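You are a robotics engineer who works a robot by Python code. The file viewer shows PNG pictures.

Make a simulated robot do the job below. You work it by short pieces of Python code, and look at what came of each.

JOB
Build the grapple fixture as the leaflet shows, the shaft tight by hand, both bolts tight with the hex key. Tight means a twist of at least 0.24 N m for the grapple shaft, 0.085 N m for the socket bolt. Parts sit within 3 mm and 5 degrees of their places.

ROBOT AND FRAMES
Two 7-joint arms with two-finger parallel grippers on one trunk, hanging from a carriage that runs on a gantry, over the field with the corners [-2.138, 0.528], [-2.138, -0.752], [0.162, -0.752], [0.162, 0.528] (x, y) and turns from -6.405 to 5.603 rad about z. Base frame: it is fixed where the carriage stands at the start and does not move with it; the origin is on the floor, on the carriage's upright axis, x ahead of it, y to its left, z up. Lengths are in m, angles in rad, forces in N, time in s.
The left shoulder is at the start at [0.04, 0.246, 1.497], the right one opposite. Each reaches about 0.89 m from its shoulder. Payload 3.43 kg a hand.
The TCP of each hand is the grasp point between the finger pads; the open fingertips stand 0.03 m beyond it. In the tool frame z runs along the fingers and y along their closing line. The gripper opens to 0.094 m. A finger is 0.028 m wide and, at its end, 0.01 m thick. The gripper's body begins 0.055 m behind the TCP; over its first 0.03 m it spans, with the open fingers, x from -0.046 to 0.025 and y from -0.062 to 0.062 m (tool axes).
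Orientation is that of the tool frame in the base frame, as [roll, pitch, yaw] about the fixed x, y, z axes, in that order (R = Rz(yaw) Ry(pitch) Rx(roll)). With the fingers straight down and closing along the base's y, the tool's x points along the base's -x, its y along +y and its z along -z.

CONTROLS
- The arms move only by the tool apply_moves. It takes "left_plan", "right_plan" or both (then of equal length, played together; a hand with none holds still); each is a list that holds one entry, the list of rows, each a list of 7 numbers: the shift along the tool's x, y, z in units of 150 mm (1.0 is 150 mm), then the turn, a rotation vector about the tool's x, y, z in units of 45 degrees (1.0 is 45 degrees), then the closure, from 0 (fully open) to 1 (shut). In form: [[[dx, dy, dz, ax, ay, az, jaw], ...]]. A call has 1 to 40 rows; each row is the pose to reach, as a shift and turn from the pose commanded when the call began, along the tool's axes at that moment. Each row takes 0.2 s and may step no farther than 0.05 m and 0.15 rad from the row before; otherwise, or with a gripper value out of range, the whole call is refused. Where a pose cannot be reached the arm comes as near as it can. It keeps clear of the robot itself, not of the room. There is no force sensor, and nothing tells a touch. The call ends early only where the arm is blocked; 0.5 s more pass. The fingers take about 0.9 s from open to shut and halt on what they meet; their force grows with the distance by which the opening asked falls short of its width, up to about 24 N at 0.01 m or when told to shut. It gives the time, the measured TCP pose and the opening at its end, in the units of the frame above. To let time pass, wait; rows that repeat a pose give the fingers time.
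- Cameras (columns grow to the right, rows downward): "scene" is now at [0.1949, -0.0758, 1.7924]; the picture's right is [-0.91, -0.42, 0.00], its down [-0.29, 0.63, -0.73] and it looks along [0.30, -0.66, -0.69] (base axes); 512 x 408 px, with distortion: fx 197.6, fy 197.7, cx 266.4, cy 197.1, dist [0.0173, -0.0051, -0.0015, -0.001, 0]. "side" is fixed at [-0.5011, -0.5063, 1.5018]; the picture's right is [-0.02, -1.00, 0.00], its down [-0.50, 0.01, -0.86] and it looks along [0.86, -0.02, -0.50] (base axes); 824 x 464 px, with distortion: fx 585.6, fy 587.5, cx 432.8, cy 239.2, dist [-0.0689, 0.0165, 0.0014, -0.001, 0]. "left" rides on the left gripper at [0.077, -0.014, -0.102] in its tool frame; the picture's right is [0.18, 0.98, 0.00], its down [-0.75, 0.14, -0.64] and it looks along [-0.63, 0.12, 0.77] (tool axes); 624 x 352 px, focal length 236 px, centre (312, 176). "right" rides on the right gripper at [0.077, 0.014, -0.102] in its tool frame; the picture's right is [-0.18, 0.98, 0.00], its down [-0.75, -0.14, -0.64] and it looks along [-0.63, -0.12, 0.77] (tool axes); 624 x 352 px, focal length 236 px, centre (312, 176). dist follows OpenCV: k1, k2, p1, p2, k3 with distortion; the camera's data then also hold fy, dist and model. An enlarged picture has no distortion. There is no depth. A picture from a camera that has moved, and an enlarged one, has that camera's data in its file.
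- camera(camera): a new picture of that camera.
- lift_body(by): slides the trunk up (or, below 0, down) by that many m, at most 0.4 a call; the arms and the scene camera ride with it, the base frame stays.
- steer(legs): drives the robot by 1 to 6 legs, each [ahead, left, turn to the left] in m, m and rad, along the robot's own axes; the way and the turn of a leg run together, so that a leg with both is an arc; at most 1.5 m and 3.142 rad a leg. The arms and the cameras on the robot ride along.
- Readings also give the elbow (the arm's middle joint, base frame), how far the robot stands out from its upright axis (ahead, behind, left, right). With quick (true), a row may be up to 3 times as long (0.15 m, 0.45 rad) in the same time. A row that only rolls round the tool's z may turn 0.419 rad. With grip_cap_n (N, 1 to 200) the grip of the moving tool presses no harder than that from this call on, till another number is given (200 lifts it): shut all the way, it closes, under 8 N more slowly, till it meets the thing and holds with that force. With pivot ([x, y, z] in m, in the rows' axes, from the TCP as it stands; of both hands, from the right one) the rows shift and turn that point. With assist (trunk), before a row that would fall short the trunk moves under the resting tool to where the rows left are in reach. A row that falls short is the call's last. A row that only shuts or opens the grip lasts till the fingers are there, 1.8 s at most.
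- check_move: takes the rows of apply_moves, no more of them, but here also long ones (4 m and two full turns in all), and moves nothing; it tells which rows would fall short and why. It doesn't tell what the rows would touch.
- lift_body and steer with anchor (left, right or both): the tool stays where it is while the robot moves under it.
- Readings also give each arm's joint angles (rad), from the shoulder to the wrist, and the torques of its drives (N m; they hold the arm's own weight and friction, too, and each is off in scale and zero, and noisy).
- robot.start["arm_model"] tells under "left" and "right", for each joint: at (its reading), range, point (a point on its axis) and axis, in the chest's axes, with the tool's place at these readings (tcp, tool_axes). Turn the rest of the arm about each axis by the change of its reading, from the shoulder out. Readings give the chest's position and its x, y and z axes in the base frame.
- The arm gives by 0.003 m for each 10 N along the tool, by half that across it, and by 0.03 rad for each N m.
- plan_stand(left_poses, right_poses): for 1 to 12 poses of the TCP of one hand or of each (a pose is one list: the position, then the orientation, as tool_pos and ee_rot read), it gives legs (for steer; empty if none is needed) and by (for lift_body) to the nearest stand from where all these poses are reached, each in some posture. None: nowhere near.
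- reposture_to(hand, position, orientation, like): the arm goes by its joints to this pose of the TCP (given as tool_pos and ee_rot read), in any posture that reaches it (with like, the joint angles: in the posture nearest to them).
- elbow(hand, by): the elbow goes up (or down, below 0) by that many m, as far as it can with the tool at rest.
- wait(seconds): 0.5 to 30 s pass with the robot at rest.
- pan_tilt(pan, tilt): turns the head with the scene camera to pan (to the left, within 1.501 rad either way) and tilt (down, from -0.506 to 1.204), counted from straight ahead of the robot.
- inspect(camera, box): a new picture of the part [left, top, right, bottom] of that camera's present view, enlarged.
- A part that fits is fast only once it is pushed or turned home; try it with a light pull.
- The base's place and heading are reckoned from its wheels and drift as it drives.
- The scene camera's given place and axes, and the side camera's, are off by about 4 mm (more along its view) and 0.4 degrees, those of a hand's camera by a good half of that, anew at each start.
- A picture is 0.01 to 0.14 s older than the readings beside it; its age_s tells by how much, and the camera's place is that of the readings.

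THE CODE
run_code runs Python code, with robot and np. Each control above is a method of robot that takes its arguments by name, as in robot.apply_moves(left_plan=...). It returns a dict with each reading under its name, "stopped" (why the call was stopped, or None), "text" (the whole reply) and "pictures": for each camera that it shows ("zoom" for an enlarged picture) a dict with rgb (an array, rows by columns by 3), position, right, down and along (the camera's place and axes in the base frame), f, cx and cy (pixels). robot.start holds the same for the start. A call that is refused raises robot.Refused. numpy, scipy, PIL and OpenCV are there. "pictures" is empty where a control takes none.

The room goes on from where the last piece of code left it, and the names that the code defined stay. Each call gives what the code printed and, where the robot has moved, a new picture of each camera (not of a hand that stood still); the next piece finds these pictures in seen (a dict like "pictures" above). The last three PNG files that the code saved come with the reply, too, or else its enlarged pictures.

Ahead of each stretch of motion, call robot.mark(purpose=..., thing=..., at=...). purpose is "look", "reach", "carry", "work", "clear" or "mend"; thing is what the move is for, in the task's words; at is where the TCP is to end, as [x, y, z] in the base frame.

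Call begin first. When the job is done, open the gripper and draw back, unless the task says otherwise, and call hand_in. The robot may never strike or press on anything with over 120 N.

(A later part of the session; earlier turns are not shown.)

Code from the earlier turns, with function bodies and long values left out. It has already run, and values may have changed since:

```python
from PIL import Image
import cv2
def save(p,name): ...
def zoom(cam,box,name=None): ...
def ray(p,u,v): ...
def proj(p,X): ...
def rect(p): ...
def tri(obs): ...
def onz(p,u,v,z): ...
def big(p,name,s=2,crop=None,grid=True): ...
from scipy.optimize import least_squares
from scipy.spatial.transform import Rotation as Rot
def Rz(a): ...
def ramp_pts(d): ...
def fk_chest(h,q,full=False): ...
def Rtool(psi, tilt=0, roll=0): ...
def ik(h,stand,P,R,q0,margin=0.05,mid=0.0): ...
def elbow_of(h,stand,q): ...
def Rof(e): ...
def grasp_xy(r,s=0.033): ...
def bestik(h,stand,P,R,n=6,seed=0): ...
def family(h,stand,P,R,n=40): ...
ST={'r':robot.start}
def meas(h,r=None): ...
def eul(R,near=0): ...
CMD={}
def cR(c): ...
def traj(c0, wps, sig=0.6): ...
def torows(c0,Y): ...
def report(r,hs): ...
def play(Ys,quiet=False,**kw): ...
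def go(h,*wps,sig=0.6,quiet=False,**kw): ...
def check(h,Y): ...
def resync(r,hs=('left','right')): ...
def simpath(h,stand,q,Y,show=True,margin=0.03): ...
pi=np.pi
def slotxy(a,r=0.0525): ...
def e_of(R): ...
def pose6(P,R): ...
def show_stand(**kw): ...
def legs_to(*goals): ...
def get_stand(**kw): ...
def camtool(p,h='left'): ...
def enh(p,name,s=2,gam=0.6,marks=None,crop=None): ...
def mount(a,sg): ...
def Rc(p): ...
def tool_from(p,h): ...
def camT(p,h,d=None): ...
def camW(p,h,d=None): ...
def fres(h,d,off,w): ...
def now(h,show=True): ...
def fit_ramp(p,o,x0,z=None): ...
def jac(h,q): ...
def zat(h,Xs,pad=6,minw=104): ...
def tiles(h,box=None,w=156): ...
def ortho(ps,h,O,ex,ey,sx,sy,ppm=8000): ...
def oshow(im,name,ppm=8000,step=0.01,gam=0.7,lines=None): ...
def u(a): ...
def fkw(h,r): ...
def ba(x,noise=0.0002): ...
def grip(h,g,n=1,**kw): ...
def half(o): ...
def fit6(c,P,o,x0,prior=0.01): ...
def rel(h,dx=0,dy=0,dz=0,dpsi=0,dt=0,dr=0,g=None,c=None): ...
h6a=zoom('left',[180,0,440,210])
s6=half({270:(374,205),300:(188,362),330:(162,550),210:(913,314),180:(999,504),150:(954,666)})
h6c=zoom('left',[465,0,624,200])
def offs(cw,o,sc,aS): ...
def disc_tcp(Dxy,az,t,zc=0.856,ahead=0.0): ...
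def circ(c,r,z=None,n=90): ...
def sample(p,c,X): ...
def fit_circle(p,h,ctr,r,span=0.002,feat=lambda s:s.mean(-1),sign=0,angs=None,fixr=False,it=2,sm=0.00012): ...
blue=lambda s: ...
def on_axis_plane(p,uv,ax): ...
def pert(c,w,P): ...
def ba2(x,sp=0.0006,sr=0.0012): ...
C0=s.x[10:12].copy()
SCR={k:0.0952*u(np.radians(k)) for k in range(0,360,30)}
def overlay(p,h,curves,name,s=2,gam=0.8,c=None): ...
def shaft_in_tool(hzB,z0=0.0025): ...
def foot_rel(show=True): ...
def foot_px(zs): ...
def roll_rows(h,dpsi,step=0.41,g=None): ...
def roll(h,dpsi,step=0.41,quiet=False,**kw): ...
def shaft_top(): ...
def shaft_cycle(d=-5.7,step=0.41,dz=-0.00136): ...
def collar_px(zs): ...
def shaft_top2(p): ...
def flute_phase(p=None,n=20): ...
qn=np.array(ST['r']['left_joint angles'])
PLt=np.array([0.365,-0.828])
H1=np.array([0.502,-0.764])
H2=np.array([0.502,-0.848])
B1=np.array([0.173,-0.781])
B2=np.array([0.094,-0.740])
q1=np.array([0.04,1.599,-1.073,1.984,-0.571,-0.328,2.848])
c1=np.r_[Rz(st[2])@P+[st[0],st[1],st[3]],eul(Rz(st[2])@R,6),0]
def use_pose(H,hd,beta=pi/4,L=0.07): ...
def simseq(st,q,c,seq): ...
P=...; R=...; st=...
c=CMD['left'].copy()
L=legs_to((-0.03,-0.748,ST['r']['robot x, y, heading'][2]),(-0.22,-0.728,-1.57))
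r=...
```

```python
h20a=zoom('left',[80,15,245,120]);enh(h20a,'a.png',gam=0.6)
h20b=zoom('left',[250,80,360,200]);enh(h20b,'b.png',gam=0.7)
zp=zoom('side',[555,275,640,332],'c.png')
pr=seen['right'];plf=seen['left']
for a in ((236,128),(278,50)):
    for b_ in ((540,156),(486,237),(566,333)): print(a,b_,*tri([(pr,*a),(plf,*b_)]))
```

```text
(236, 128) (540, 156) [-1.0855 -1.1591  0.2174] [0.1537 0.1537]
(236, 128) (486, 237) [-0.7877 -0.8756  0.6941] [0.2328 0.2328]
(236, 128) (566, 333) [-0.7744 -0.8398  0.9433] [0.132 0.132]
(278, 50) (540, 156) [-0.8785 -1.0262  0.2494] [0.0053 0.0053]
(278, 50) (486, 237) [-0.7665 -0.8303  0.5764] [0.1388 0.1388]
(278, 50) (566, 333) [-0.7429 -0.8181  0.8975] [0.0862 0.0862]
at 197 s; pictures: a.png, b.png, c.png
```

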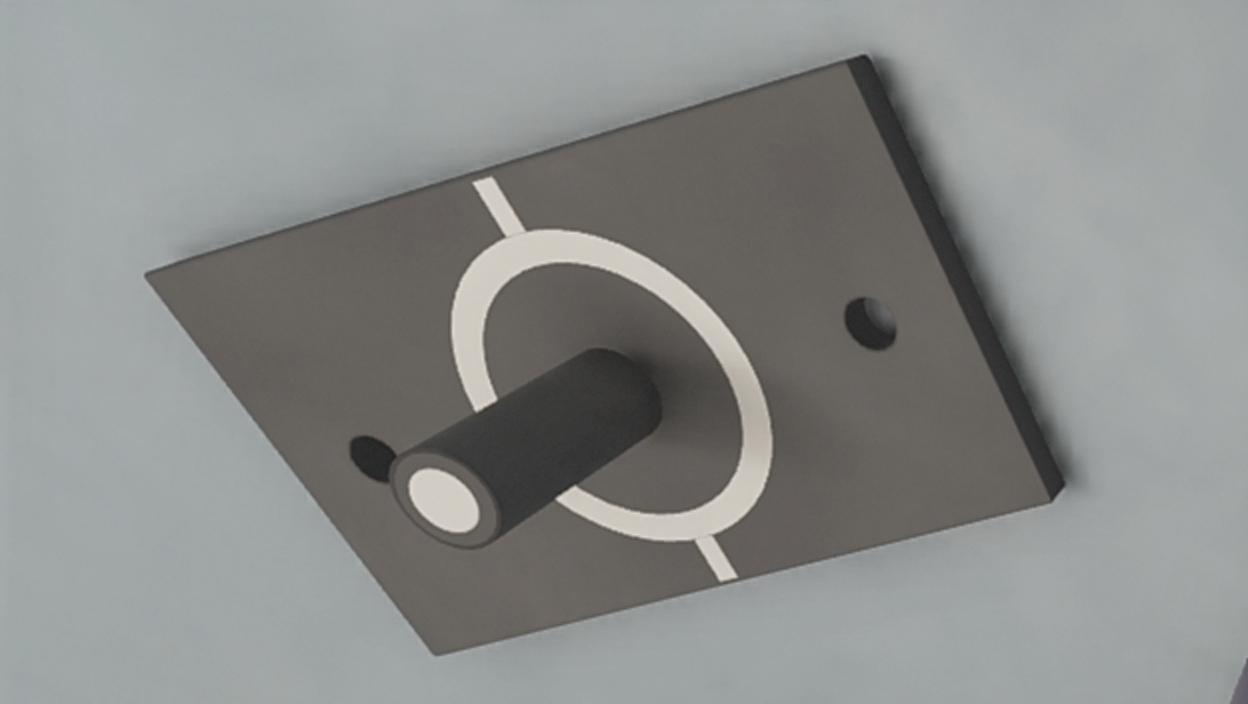

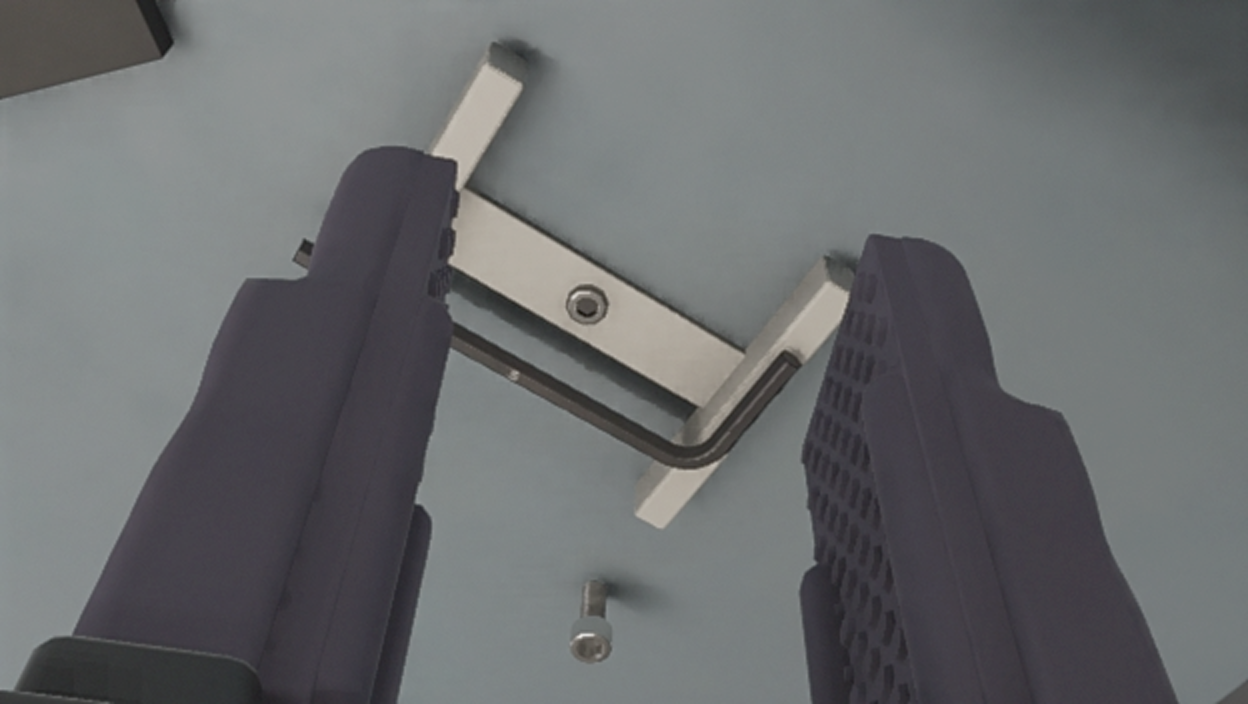

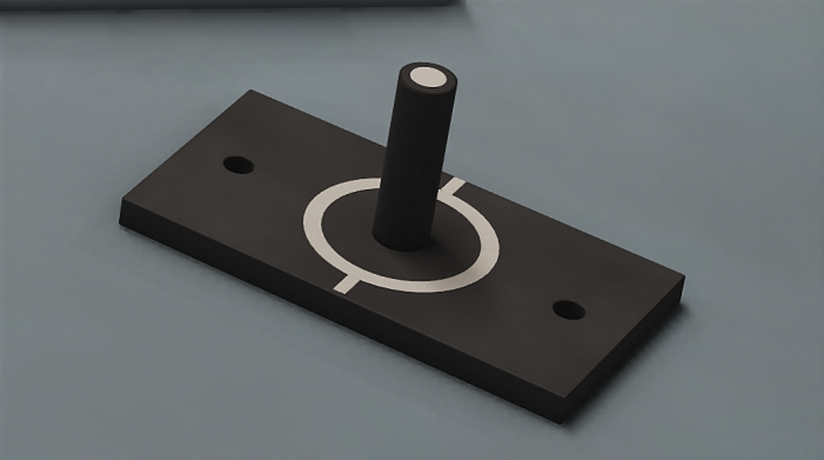

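```python
def plate_pts(d):
    L,W,T,S,Hp=d;P={}
    for sx,a in((1,'p'),(-1,'m')):
        for sy,b_ in((1,'p'),(-1,'m')):
            P['t'+a+b_]=[sx*L/2,sy*W/2,T];P['b'+a+b_]=[sx*L/2,sy*W/2,0]
        P['h'+a]=[sx*S/2,0,T]
    P['post']=[0,0,Hp]
    return {k:np.array(v,float) for k,v in P.items()}
oh=half({'tpm':(144,275),'tpp':(436,656),'tmm':(846,61),'tmp':(1050,503),'bmm':(867,54),'bmp':(1065,485),'hm':(871,324),'hp':(376,459),'post':(444.5,500.5)})
os_={'tpm':(250,89),'tpp':(122,199),'bpp':(119,223),'tmm':(685,276),'tmp':(565,398),'bmp':(560,424),'hp':(238.5,165),'hm':(569,310),'post':(428.5,77)}
cw=camW(h20a,'left')
def res(x):
    P=plate_pts(x[:5]);r=[]
    for k,uv in oh.items(): r+=list(proj(cw,Rz(x[7])@P[k]+[x[5],x[6],0.85])-uv)
    for k,uv in os_.items(): r+=list(proj(zp,Rz(x[10])@P[k]+[x[8],x[9],x[11]])-uv)
    return np.array(r)
s=least_squares(res,[.11,.055,.006,.084,.046,.365,-.828,.83,.362,-.824,.83,.849],x_scale=1e-3);print(s.x,np.std(s.fun))
pdim=s.x[:5].copy();pl0=s.x[5:8].copy()
cw=camW(h20b,'left')
print('bolt1',onz(cw,591/2,646/2,0.872),onz(cw,594/2,586/2,0.85))
print('key',onz(cw,298/2,255/2,0.8645),onz(cw,514/2,375/2,0.867),onz(cw,792/2,358/2,0.8645))
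```

```text
[ 0.1113  0.0594  0.0072  0.0838  0.0518  0.3619 -0.8269  0.8229  0.3637 -0.8246  0.8271  0.8464] 0.36727495756075124
bolt1 [ 0.1703 -0.7803  0.872 ] [ 0.17   -0.7795  0.85  ]
key [ 0.2666 -0.8296  0.8645] [ 0.2199 -0.8307  0.867 ] [ 0.1752 -0.8637  0.8645]
at 197 s; pictures: none, as the robot has not moved
```

```python
psP=pi+pl0[2]-pi/2
robot.mark(purpose="reach",thing="target plate",at=[*map(float,pl0[:2]),0.902])
go('left',([pl0[0]-.005,pl0[1]-.005,0.99,psP,0,0,0.0],0.028),([pl0[0]+.001,pl0[1],0.958,psP,0.002,0,0.0],0.009))
tl=now('left')
h21a=zoom('left',[215,20,405,165]);enh(h21a,'a.png',gam=0.6)
enh(zoom('left',[262,105,366,210]),'b.png',gam=0.5)
```

```text
left P [ 0.3623 -0.827   0.9579] eul [ 2.3956  0.005  -0.0026] err mm [-0.6 -0.1 -0.1] gap 0.0001
   q [-0.099, 1.759, -1.292, 1.827, -0.182, -0.066, -0.682] tq [1.19, 18.04, 1.07, -0.2, 0.06, 0.0, 0.06] elbow [0.3585, -0.7799, 1.5041]
   t 199.9 chest [-0.2262, -0.7271, 1.4731] stopped None
left cam-TCP [ 0.3645 -0.8258  0.959 ] [ 2.3932  0.0026 -0.0032] minus cmd mm [1.62 1.11 0.95] mrad [-0.5  0.6 -3.2]
at 200 s; pictures: scene, left, side, a.png, b.png
```

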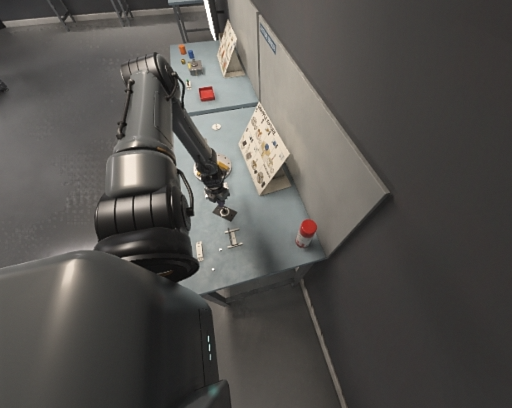

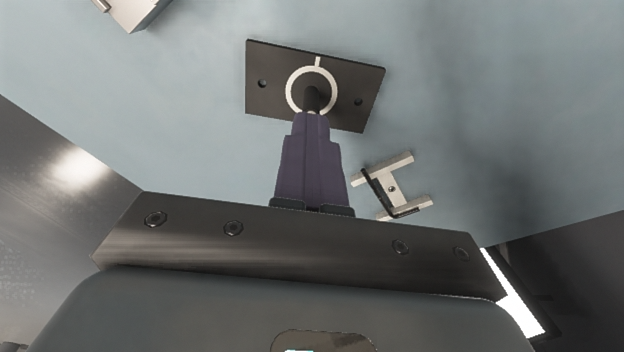

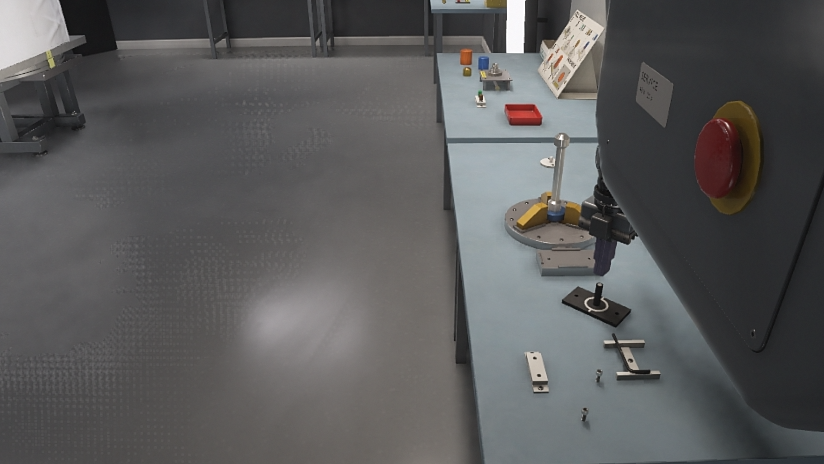

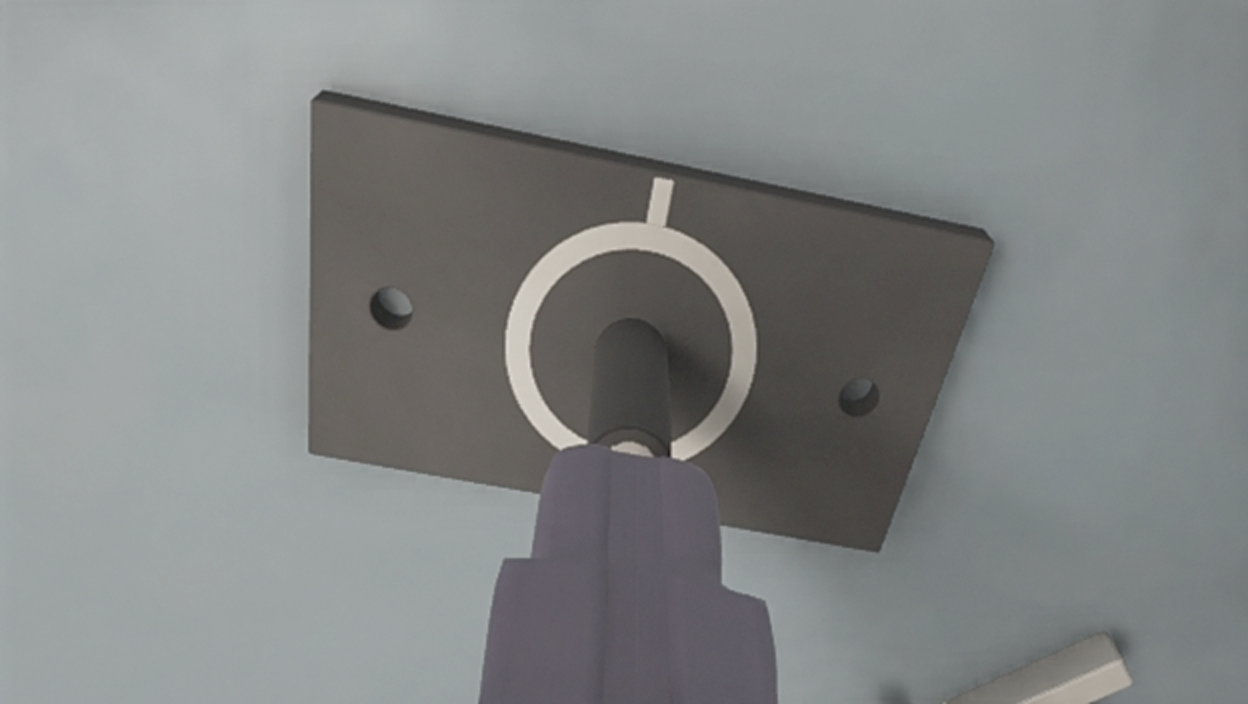

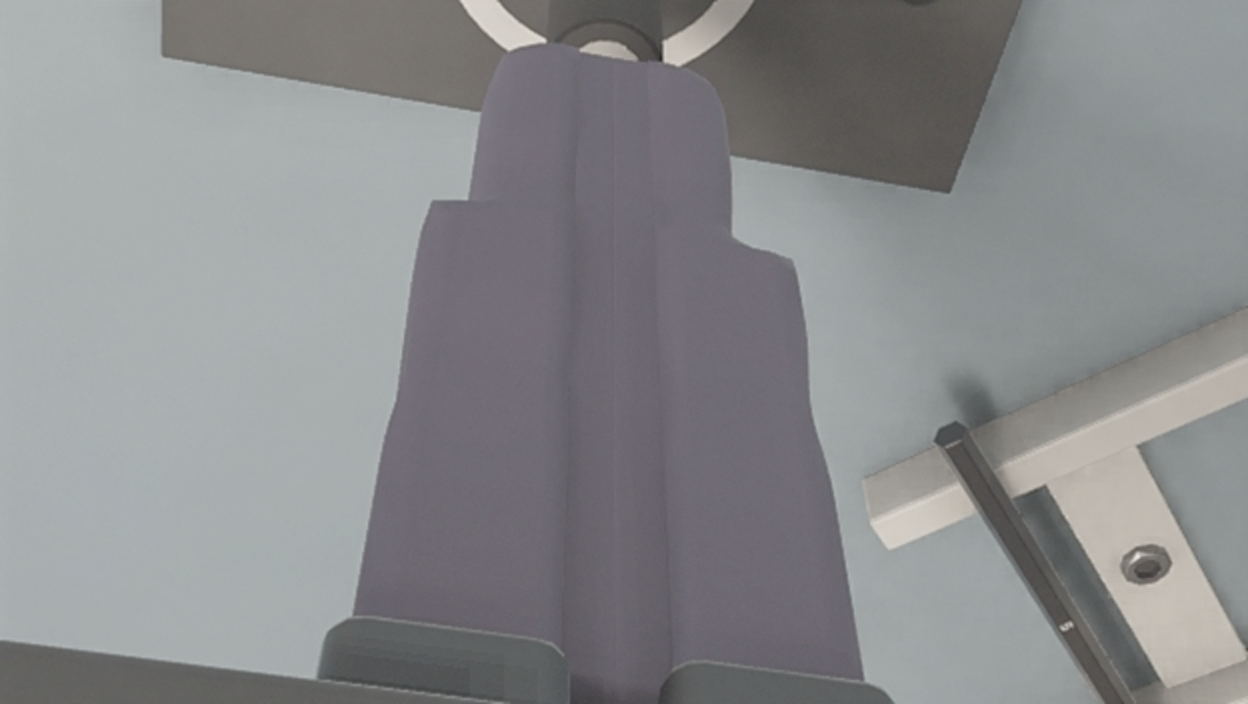

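```python
hk1=zoom('left',[340,145,444,204]);hk2=zoom('left',[340,175,444,234])
o21=half({'tpm':(311,100),'tpp':(308,453),'tmm':(995,242),'tmp':(879,552),'bpm':(323,90),'bmm':(985,228),'hp':(391.5,308),'hm':(858.5,397.5)})
x,e=fit6(camW(h21a,'left'),plate_pts(pdim),o21,[*pl0[:2],0.85,pl0[2]],0.002);print(x,e)
d=x[:3]+[0,0,0.052]-tl[:3];print(d)
c=CMD['left'].copy();dp=pi+x[3]-pi/2-tl[3]
play({'left':np.r_[[rel('left',g=0.045)],traj(rel('left',g=0.045),[(rel('left',d[0],d[1],-0.015,dp,g=0.045),0.007),(rel('left',*d,dp,-tl[4],-tl[5],g=0.04),0.007)])]})
tl=now('left')
h22a=zoom('left',[200,40,420,200]);enh(h22a,'a.png',gam=0.6)
Image.fromarray(np.r_[cv2.resize(hk1['rgb'],None,fx=2,fy=2,interpolation=cv2.INTER_CUBIC),cv2.resize(hk2['rgb'],None,fx=2,fy=2,interpolation=cv2.INTER_CUBIC)]).save('b.png')
```

```text
[ 0.3627 -0.8264  0.8522  0.8227 -0.0002  0.0003] 0.32521962397299
[-0.0018 -0.0006 -0.0547]
left P [ 0.359  -0.828   0.9028] eul [2.3926 0.003  0.0056] err mm [-2.1 -0.5 -0.5] gap 0.0448
   q [-0.105, 1.593, -1.276, 1.677, -0.188, -0.077, -0.726] tq [0.79, 18.1, 3.17, 0.22, -0.12, -0.07, -0.03] elbow [0.36, -0.7727, 1.4501]
   t 203.4 chest [-0.2262, -0.7271, 1.4731] stopped None
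left cam-TCP [ 0.3587 -0.8278  0.9029] [2.3922 0.0018 0.0056] minus cmd mm [-2.37 -0.34 -0.36] mrad [-1.8  2.4  2.5]
at 203 s; pictures: scene, left, side, a.png, b.png
```

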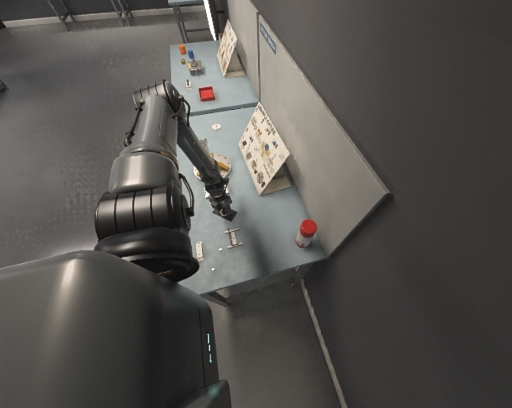

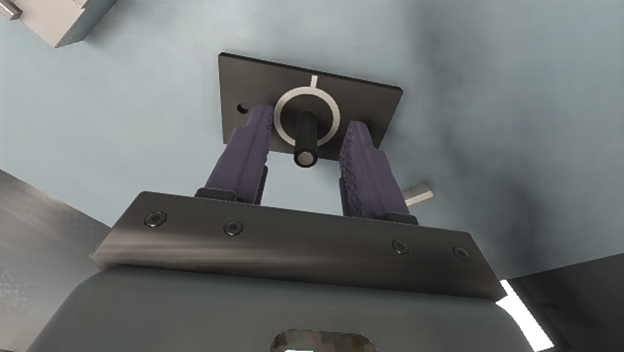

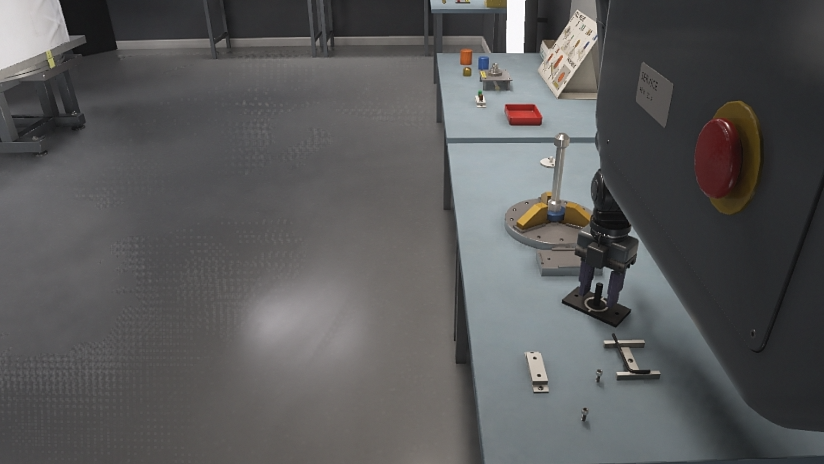

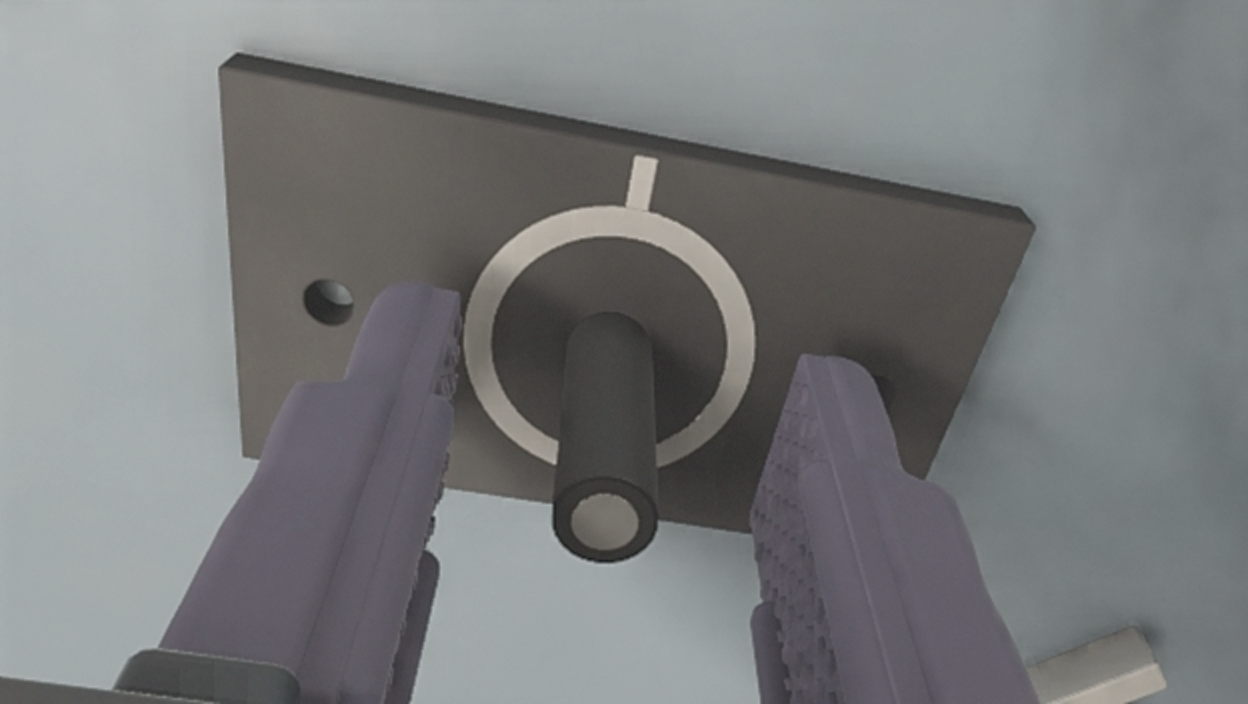

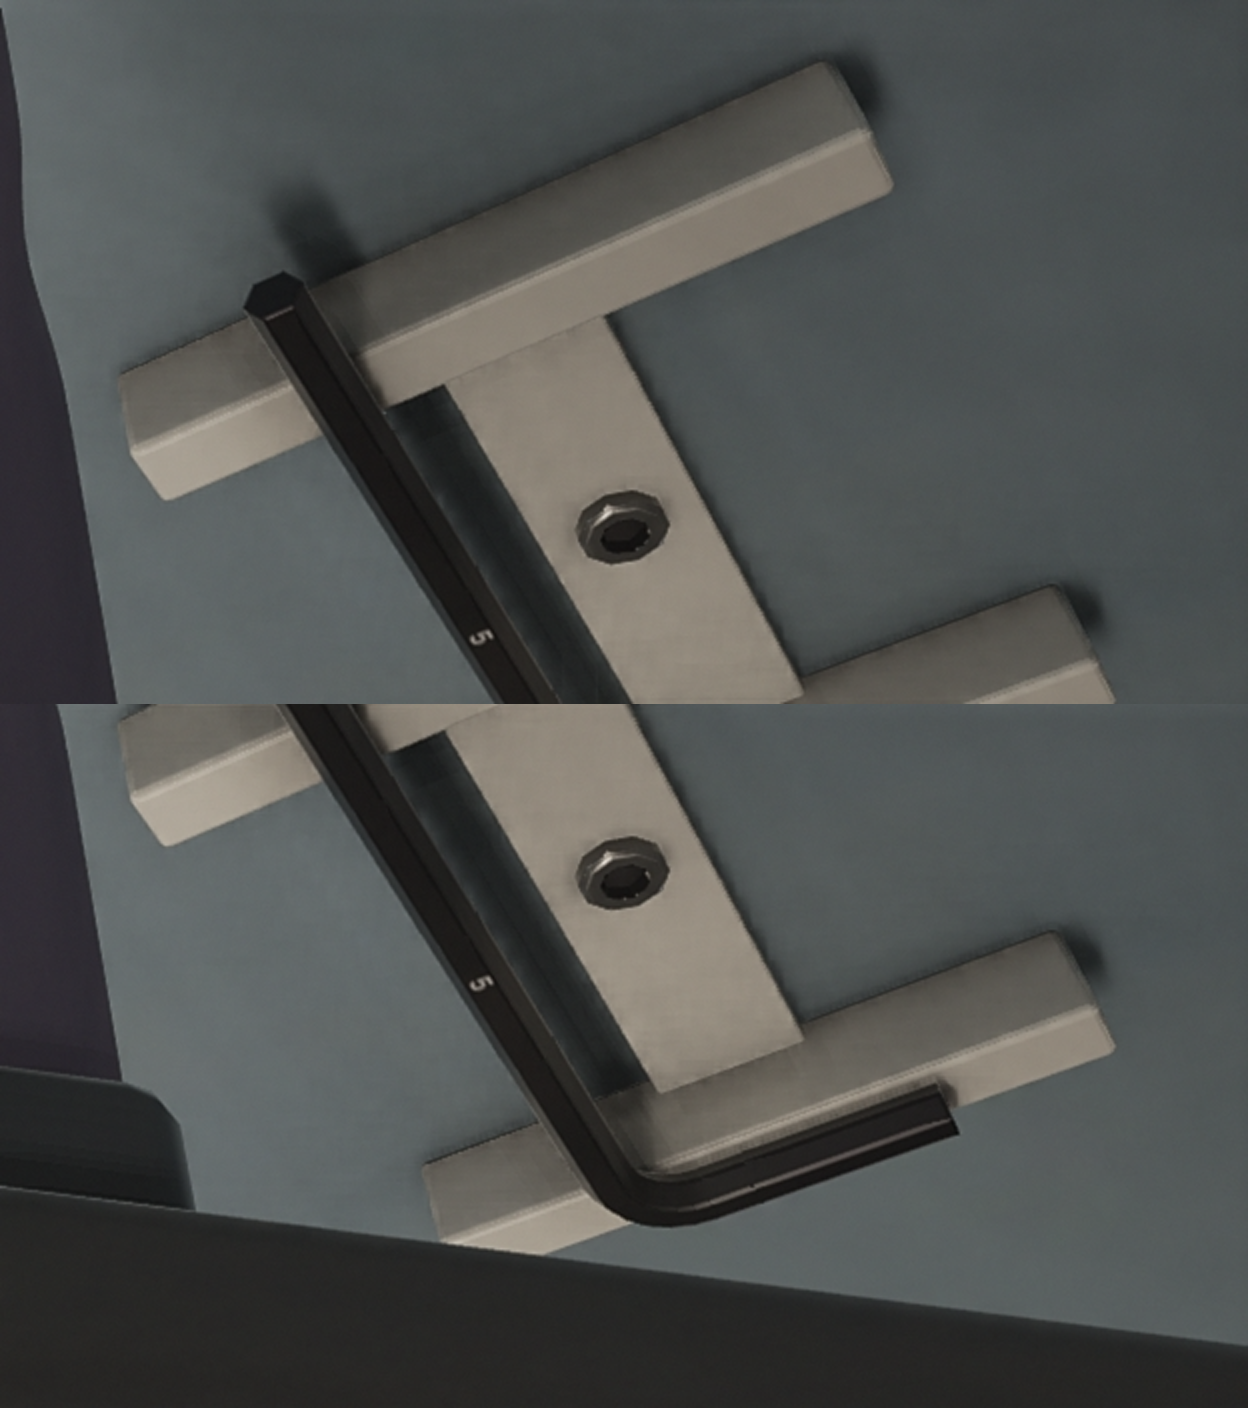

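```python
grip('left',0.0)
tl=now('left');h22b=zoom('left',[200,40,420,200])
PF=np.array([0.501,-0.806]);c=CMD['left'].copy()
robot.mark(purpose="carry",thing="target plate",at=[*map(float,PF),0.922])
g=np.r_[PF+[0.001,0],0.948,pi,0,0,0]
go('left',(rel('left',dz=0.03),0.008),(rel('left',0.03,0.005,0.062,0.2),0.015),(rel('left',-0.005,0,0.02,c=g),0.02,0.1),(g,0.006))
tl=now('left')
h23a=zoom('left',[195,15,425,175]);enh(h23a,'a.png',gam=0.6)
zs=zoom('side',[525,228,620,285],'b.png')
b6,_=fit6(camW(h6a,'left'),SCR,s6,[*C0,.872,0],0.002);print(b6)
im=ortho([h6c],'left',[b6[0]-0.171,b6[1],b6[2]-0.002],[1,0,0],[0,1,0],0.1,0.14,7000);oshow(im,'c.png',7000)
```

```text
left P [ 0.3589 -0.8279  0.9028] eul [2.3926 0.003  0.0036] err mm [-2.2 -0.4 -0.5] gap 0.0124
   q [-0.103, 1.593, -1.274, 1.677, -0.194, -0.079, -0.726] tq [1.94, 17.89, 2.35, 0.8, -0.08, -0.11, 0.03] elbow [0.36, -0.7727, 1.4501]
   t 204.2 chest [-0.2262, -0.7271, 1.4731] stopped None
left cam-TCP [ 0.3587 -0.8278  0.903 ] [2.3922 0.0018 0.0031] minus cmd mm [-2.39 -0.34 -0.3 ] mrad [-1.8  2.4 -0.1]
left P [ 0.5011 -0.8068  0.9495] eul [ 3.1456  0.001  -0.0026] err mm [-0.9 -0.8  1.5] gap 0.0124
   q [-0.07, 1.655, -1.374, 1.34, -0.136, 0.312, -0.023] tq [1.6, 22.53, 1.12, -3.7, -0.1, 0.07, 0.05] elbow [0.3597, -0.775, 1.4707]
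   t 208.9 chest [-0.2263, -0.7271, 1.4731] stopped None
left cam-TCP [ 0.5031 -0.8059  0.9493] [ 3.146  -0.0016 -0.0026] minus cmd mm [1.12 0.13 1.34] mrad [ 4.4 -1.6 -2.6]
[ 0.6725 -0.8072  0.8718 -0.0004 -0.0003  0.0002]
at 209 s; pictures: scene, left, side, a.png, b.png, c.png
```

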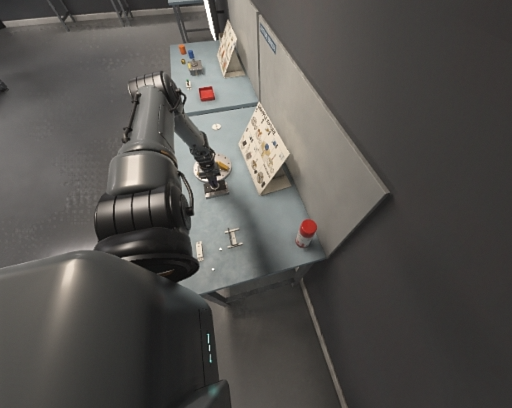

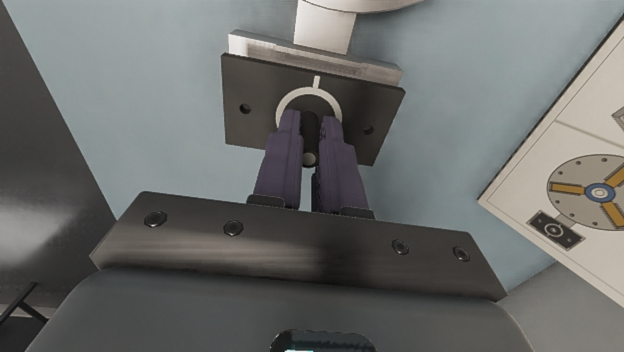

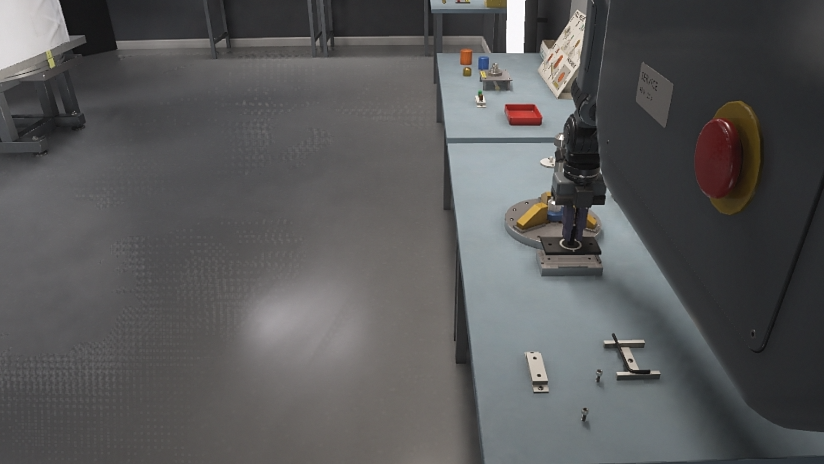

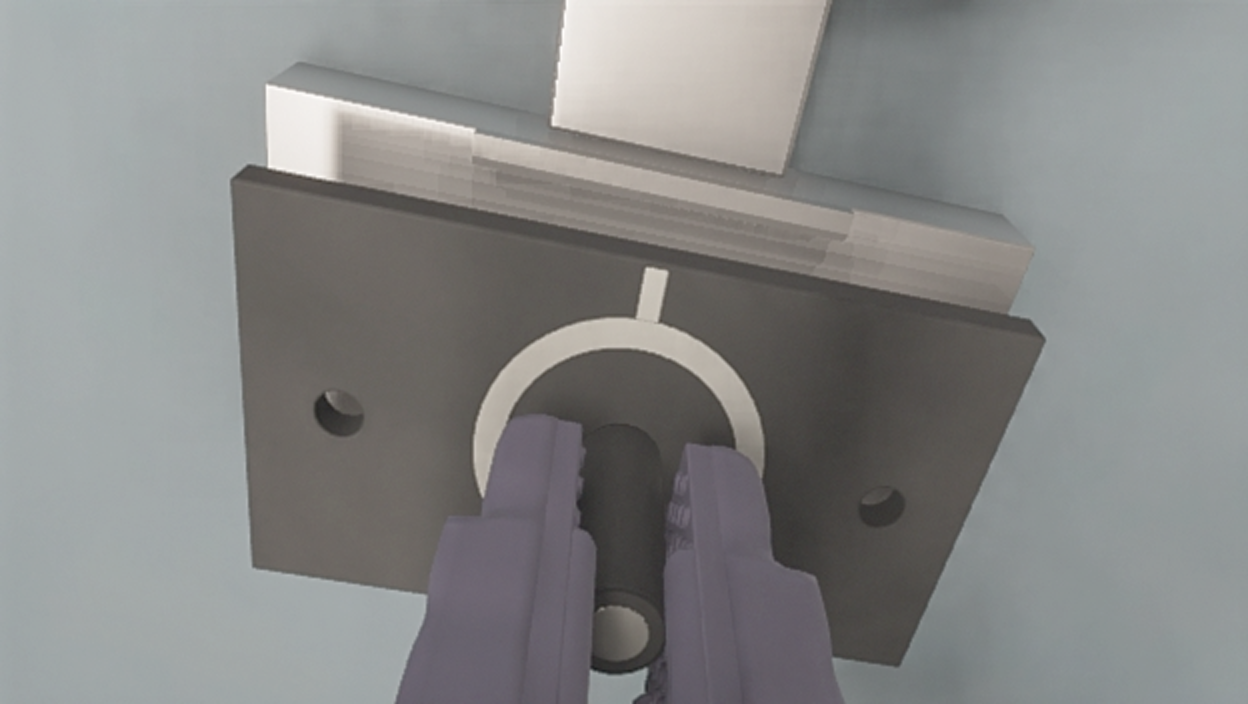

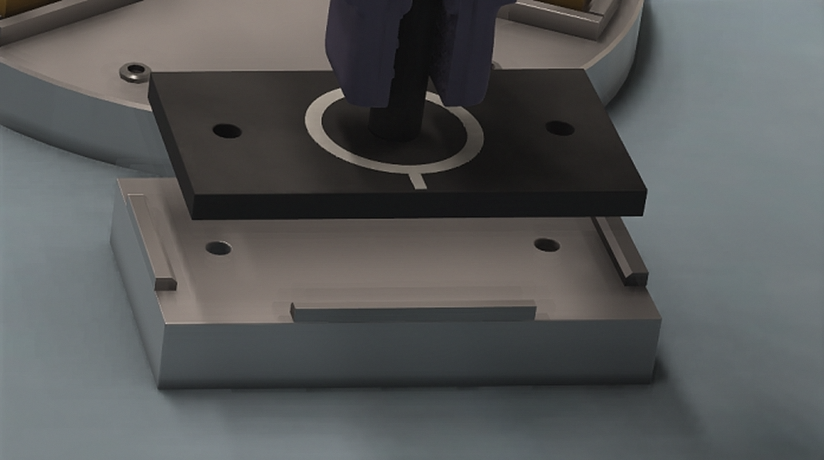

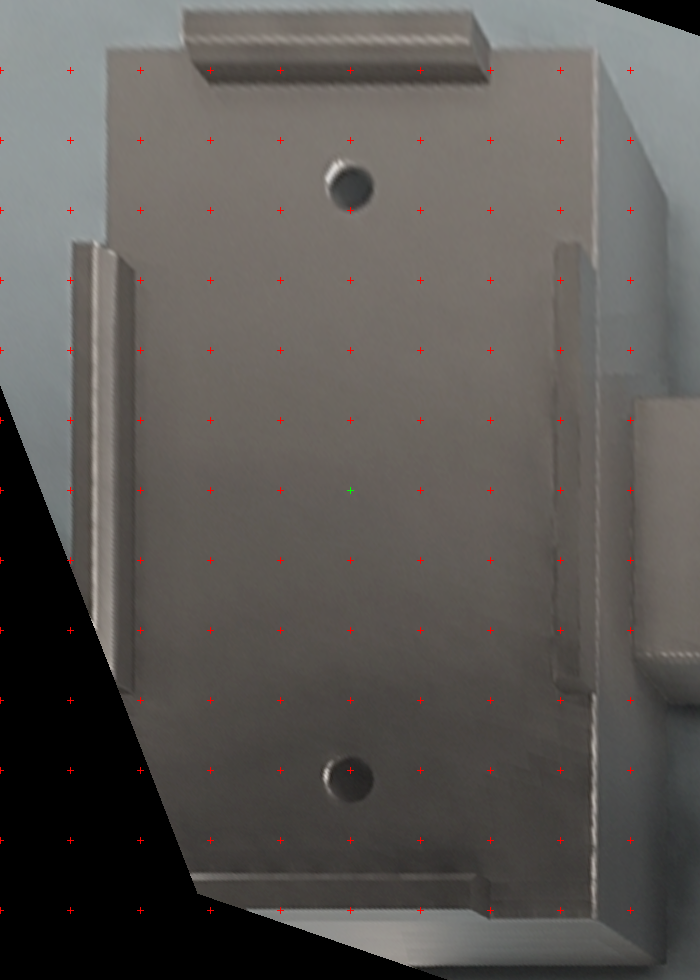

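```python
pdim=np.array([0.1116,0.0596,0.0072,0.084,0.052])
def plat_pts(W=0.0695,L=0.1235,H=0.0205):
    P={}
    for sx,a in((1,'p'),(-1,'m')):
        for sy,b_ in((1,'p'),(-1,'m')):
            P['t'+a+b_]=[sx*L/2,sy*W/2,0];P['b'+a+b_]=[sx*L/2,sy*W/2,-H]
        P['h'+a]=[sx*0.042,0,0]
    return {k:np.array(v,float) for k,v in P.items()}
cw=camW(h23a,'left')
o23=half({'tpm':(231,181),'tpp':(252,567),'tmm':(1045,341),'tmp':(900,667),'bpm':(248,164),'bmm':(1031,321),'hp':(339,413),'hm':(882,507)})
f23=half({'tpm':(266,84),'tmm':(1032,251),'bpm':(299,62),'bmm':(1002,215)})
xa,e=fit6(cw,plate_pts(pdim),o23,[*PF,0.895,pi/2],0.01);print('plate',xa,e)
xb,e=fit6(cw,plat_pts(),f23,[*PF,0.87,pi/2],0.001);print('seat ',xb,e);print((xa-xb)*1000)
so={'tpm':(149,72),'tmm':(587,69),'tpp':(193,194),'tmp':(647,190),'bpp':(192,219),'bmp':(643,216),'hp':(227,131),'hm':(560,128.5)}
sf={'tpm':(117,179),'tpp':(164,323),'tmp':(661,319),'bpp':(159,388),'bmp':(653,382),'hp':(219,248),'hm':(547,245)}
ya,e=fit6(zs,plate_pts(pdim),so,[*PF,0.895,pi/2],0.01);print('plate',ya,e)
yb,e=fit6(zs,plat_pts(),sf,[*PF,0.87,pi/2],0.01);print('seat ',yb,e);print((ya-yb)*1000)
# side-camera check of the hand camera's offset
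Pp=plate_pts(pdim);Ra=Rz(xa[3]-xb[3]+yb[3])@Rot.from_rotvec([xa[4],xa[5],0]).as_matrix()
print(np.array([proj(zs,Ra@Pp[k]+yb[:3]+xa[:3]-xb[:3])-uv for k,uv in so.items()]).round(1))
```

```text
plate [ 0.5044 -0.8056  0.8973  1.5769 -0.0065  0.0001] 0.4543582071088289
seat  [ 0.5034 -0.8067  0.8705  1.5699 -0.0001  0.0001] 0.43568419777589873
[ 1.0603  1.1088 26.7693  7.0208 -6.3583 -0.0085]
plate [ 0.5053 -0.8022  0.8919  1.5698  0.0007 -0.0012] 0.7302557998942562
seat  [ 0.5075 -0.8043  0.8635  1.567   0.0137  0.0044] 1.6655074974645419
[ -2.2086   2.0658  28.4225   2.7287 -12.987   -5.6149]
[[ 2.1 -0.8]
 [-2.7 -2.4]
 [ 1.7  0.3]
 [ 0.1 -0.7]
 [-0.2  0.1]
 [-0.2 -1.9]
 [ 0.3 -0.2]
 [ 0.4 -1.3]]
at 209 s; pictures: none, as the robot has not moved
```

```python
go('left',(rel('left',-0.001,-0.0012,-0.0195,-0.006),0.003))
tl=now('left')
h24a=zoom('left',[195,15,425,175]);enh(h24a,'a.png',gam=0.6)
zs=zoom('side',[525,228,620,285],'b.png')
```

```text
left P [ 0.5004 -0.8076  0.9277] eul [ 3.1346  0.001  -0.0016] err mm [-0.6 -0.4 -0.8] gap 0.0124
   q [-0.065, 1.59, -1.361, 1.274, -0.155, 0.314, -0.049] tq [0.07, 22.47, 2.15, -3.72, 0.0, -0.13, 0.07] elbow [0.3592, -0.7705, 1.4478]
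   t 210.9 chest [-0.2263, -0.7271, 1.4731] stopped None
left cam-TCP [ 0.5027 -0.8064  0.9281] [ 3.1361 -0.0021 -0.0031] minus cmd mm [ 1.74  0.84 -0.41] mrad [ 0.5 -2.1 -3.1]
at 211 s; pictures: scene, left, side, a.png, b.png
```

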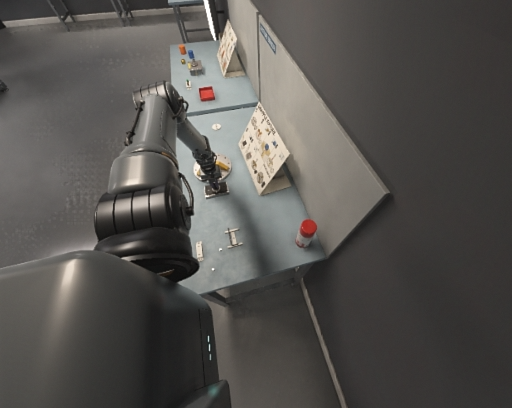

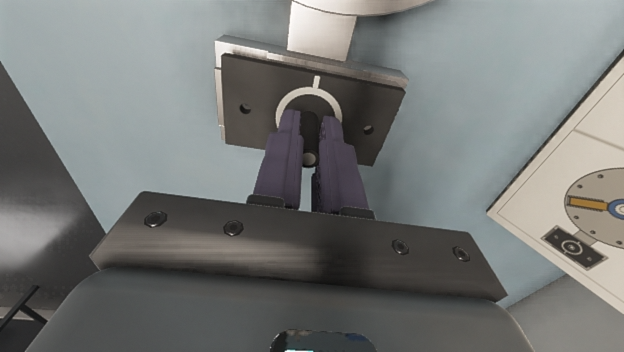

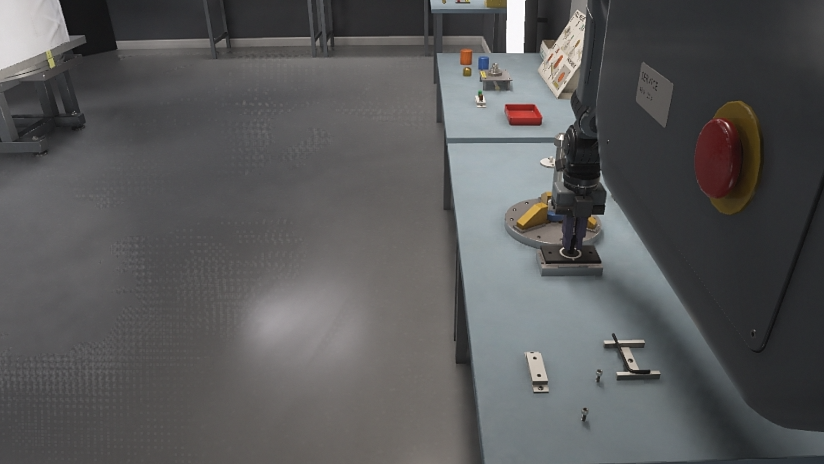

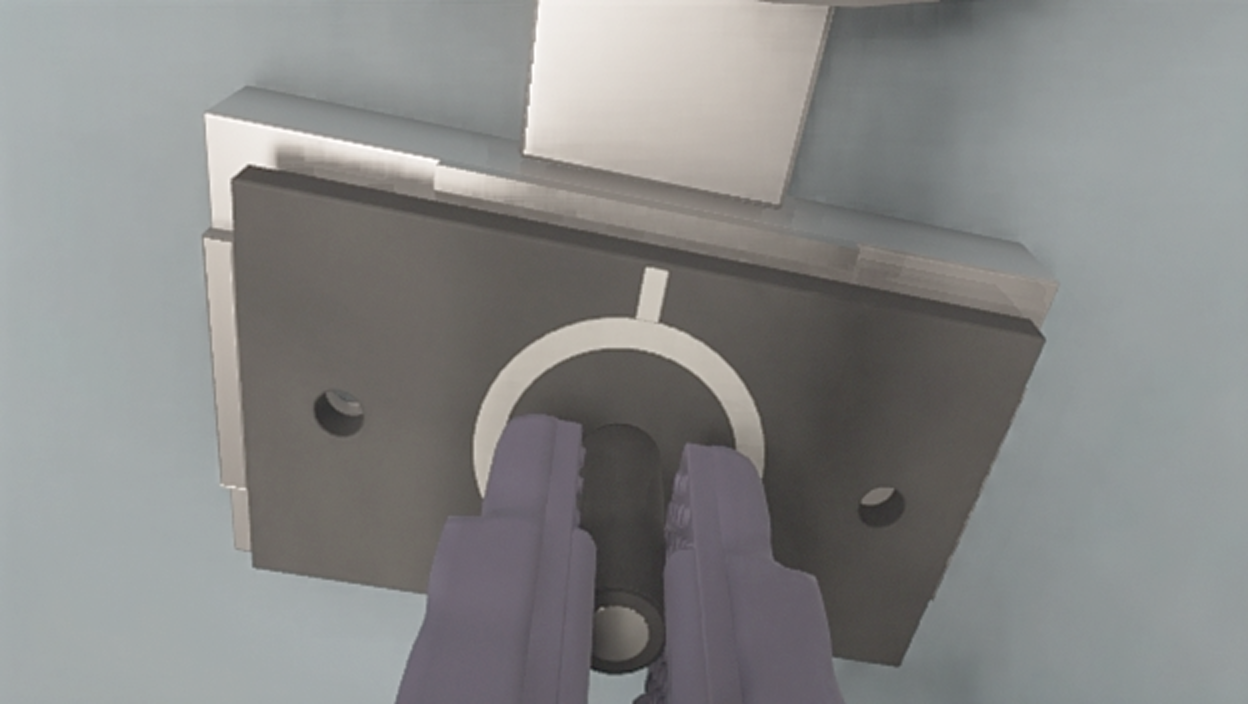

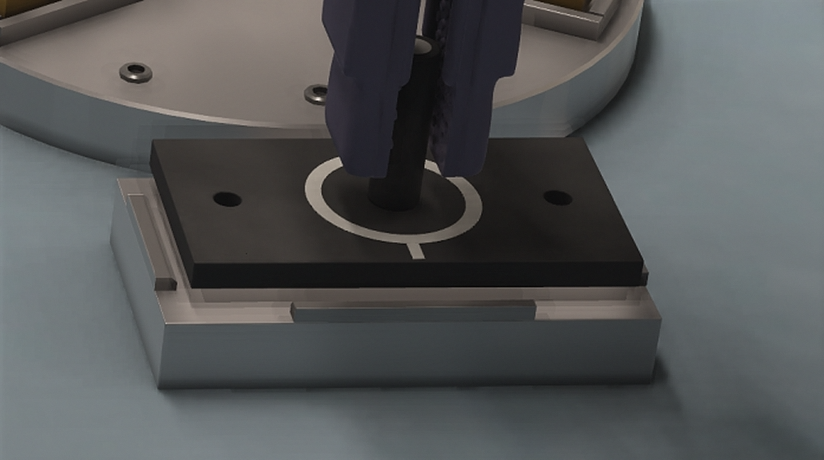

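```python
cw=camW(h24a,'left')
f24=half({'tpm':(205,114),'tmm':(1058,284),'bpm':(246,86),'bmm':(1021,242),'tpp':(235,550)})
xa,e=fit6(cw,plate_pts(pdim),o23,[*PF,0.88,pi/2],0.01);print('plate',xa,e)
xb,e=fit6(cw,plat_pts(),f24,[*PF,0.87,pi/2],0.001);print('seat ',xb,e);d=xa-xb;print(d*1000)
if np.abs(d[:2]).max()<0.0013:
    go('left',(rel('left',-d[0]*.8,-d[1]*.8,-0.002,-d[3]*.8),0.001),(rel('left',-d[0]*.8,-d[1]*.8,-d[2]-0.001,-d[3]*.8),0.0016))
    tl=now('left')
    h25a=zoom('left',[195,15,425,175]);enh(h25a,'a.png',gam=0.6)
    zs=zoom('side',[525,228,620,285],'b.png')
```

```text
plate [ 0.5041 -0.8061  0.876   1.567  -0.0069 -0.0003] 0.45540479418030017
seat  [ 0.503  -0.8048  0.8697  1.5719 -0.0002 -0.    ] 0.34960002175152405
[ 1.067  -1.2543  6.2941 -4.8939 -6.7606 -0.2494]
left P [ 0.5006 -0.8072  0.9235] eul [ 3.1366 -0.     -0.0006] err mm [ 0.5 -1.   2.3] gap 0.0124
   q [-0.068, 1.574, -1.361, 1.258, -0.148, 0.314, -0.051] tq [0.42, 19.93, 2.42, -3.36, -0.21, -0.43, -0.11] elbow [0.3597, -0.7694, 1.4458]
   t 212.6 chest [-0.2261, -0.7272, 1.4733] stopped None
left cam-TCP [ 0.5018 -0.8055  0.9243] [ 3.1349  0.0009 -0.0024] minus cmd mm [1.67 0.66 3.13] mrad [-4.7  0.9 -2.4]
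at 213 s; pictures: scene, left, side, a.png, b.png
```

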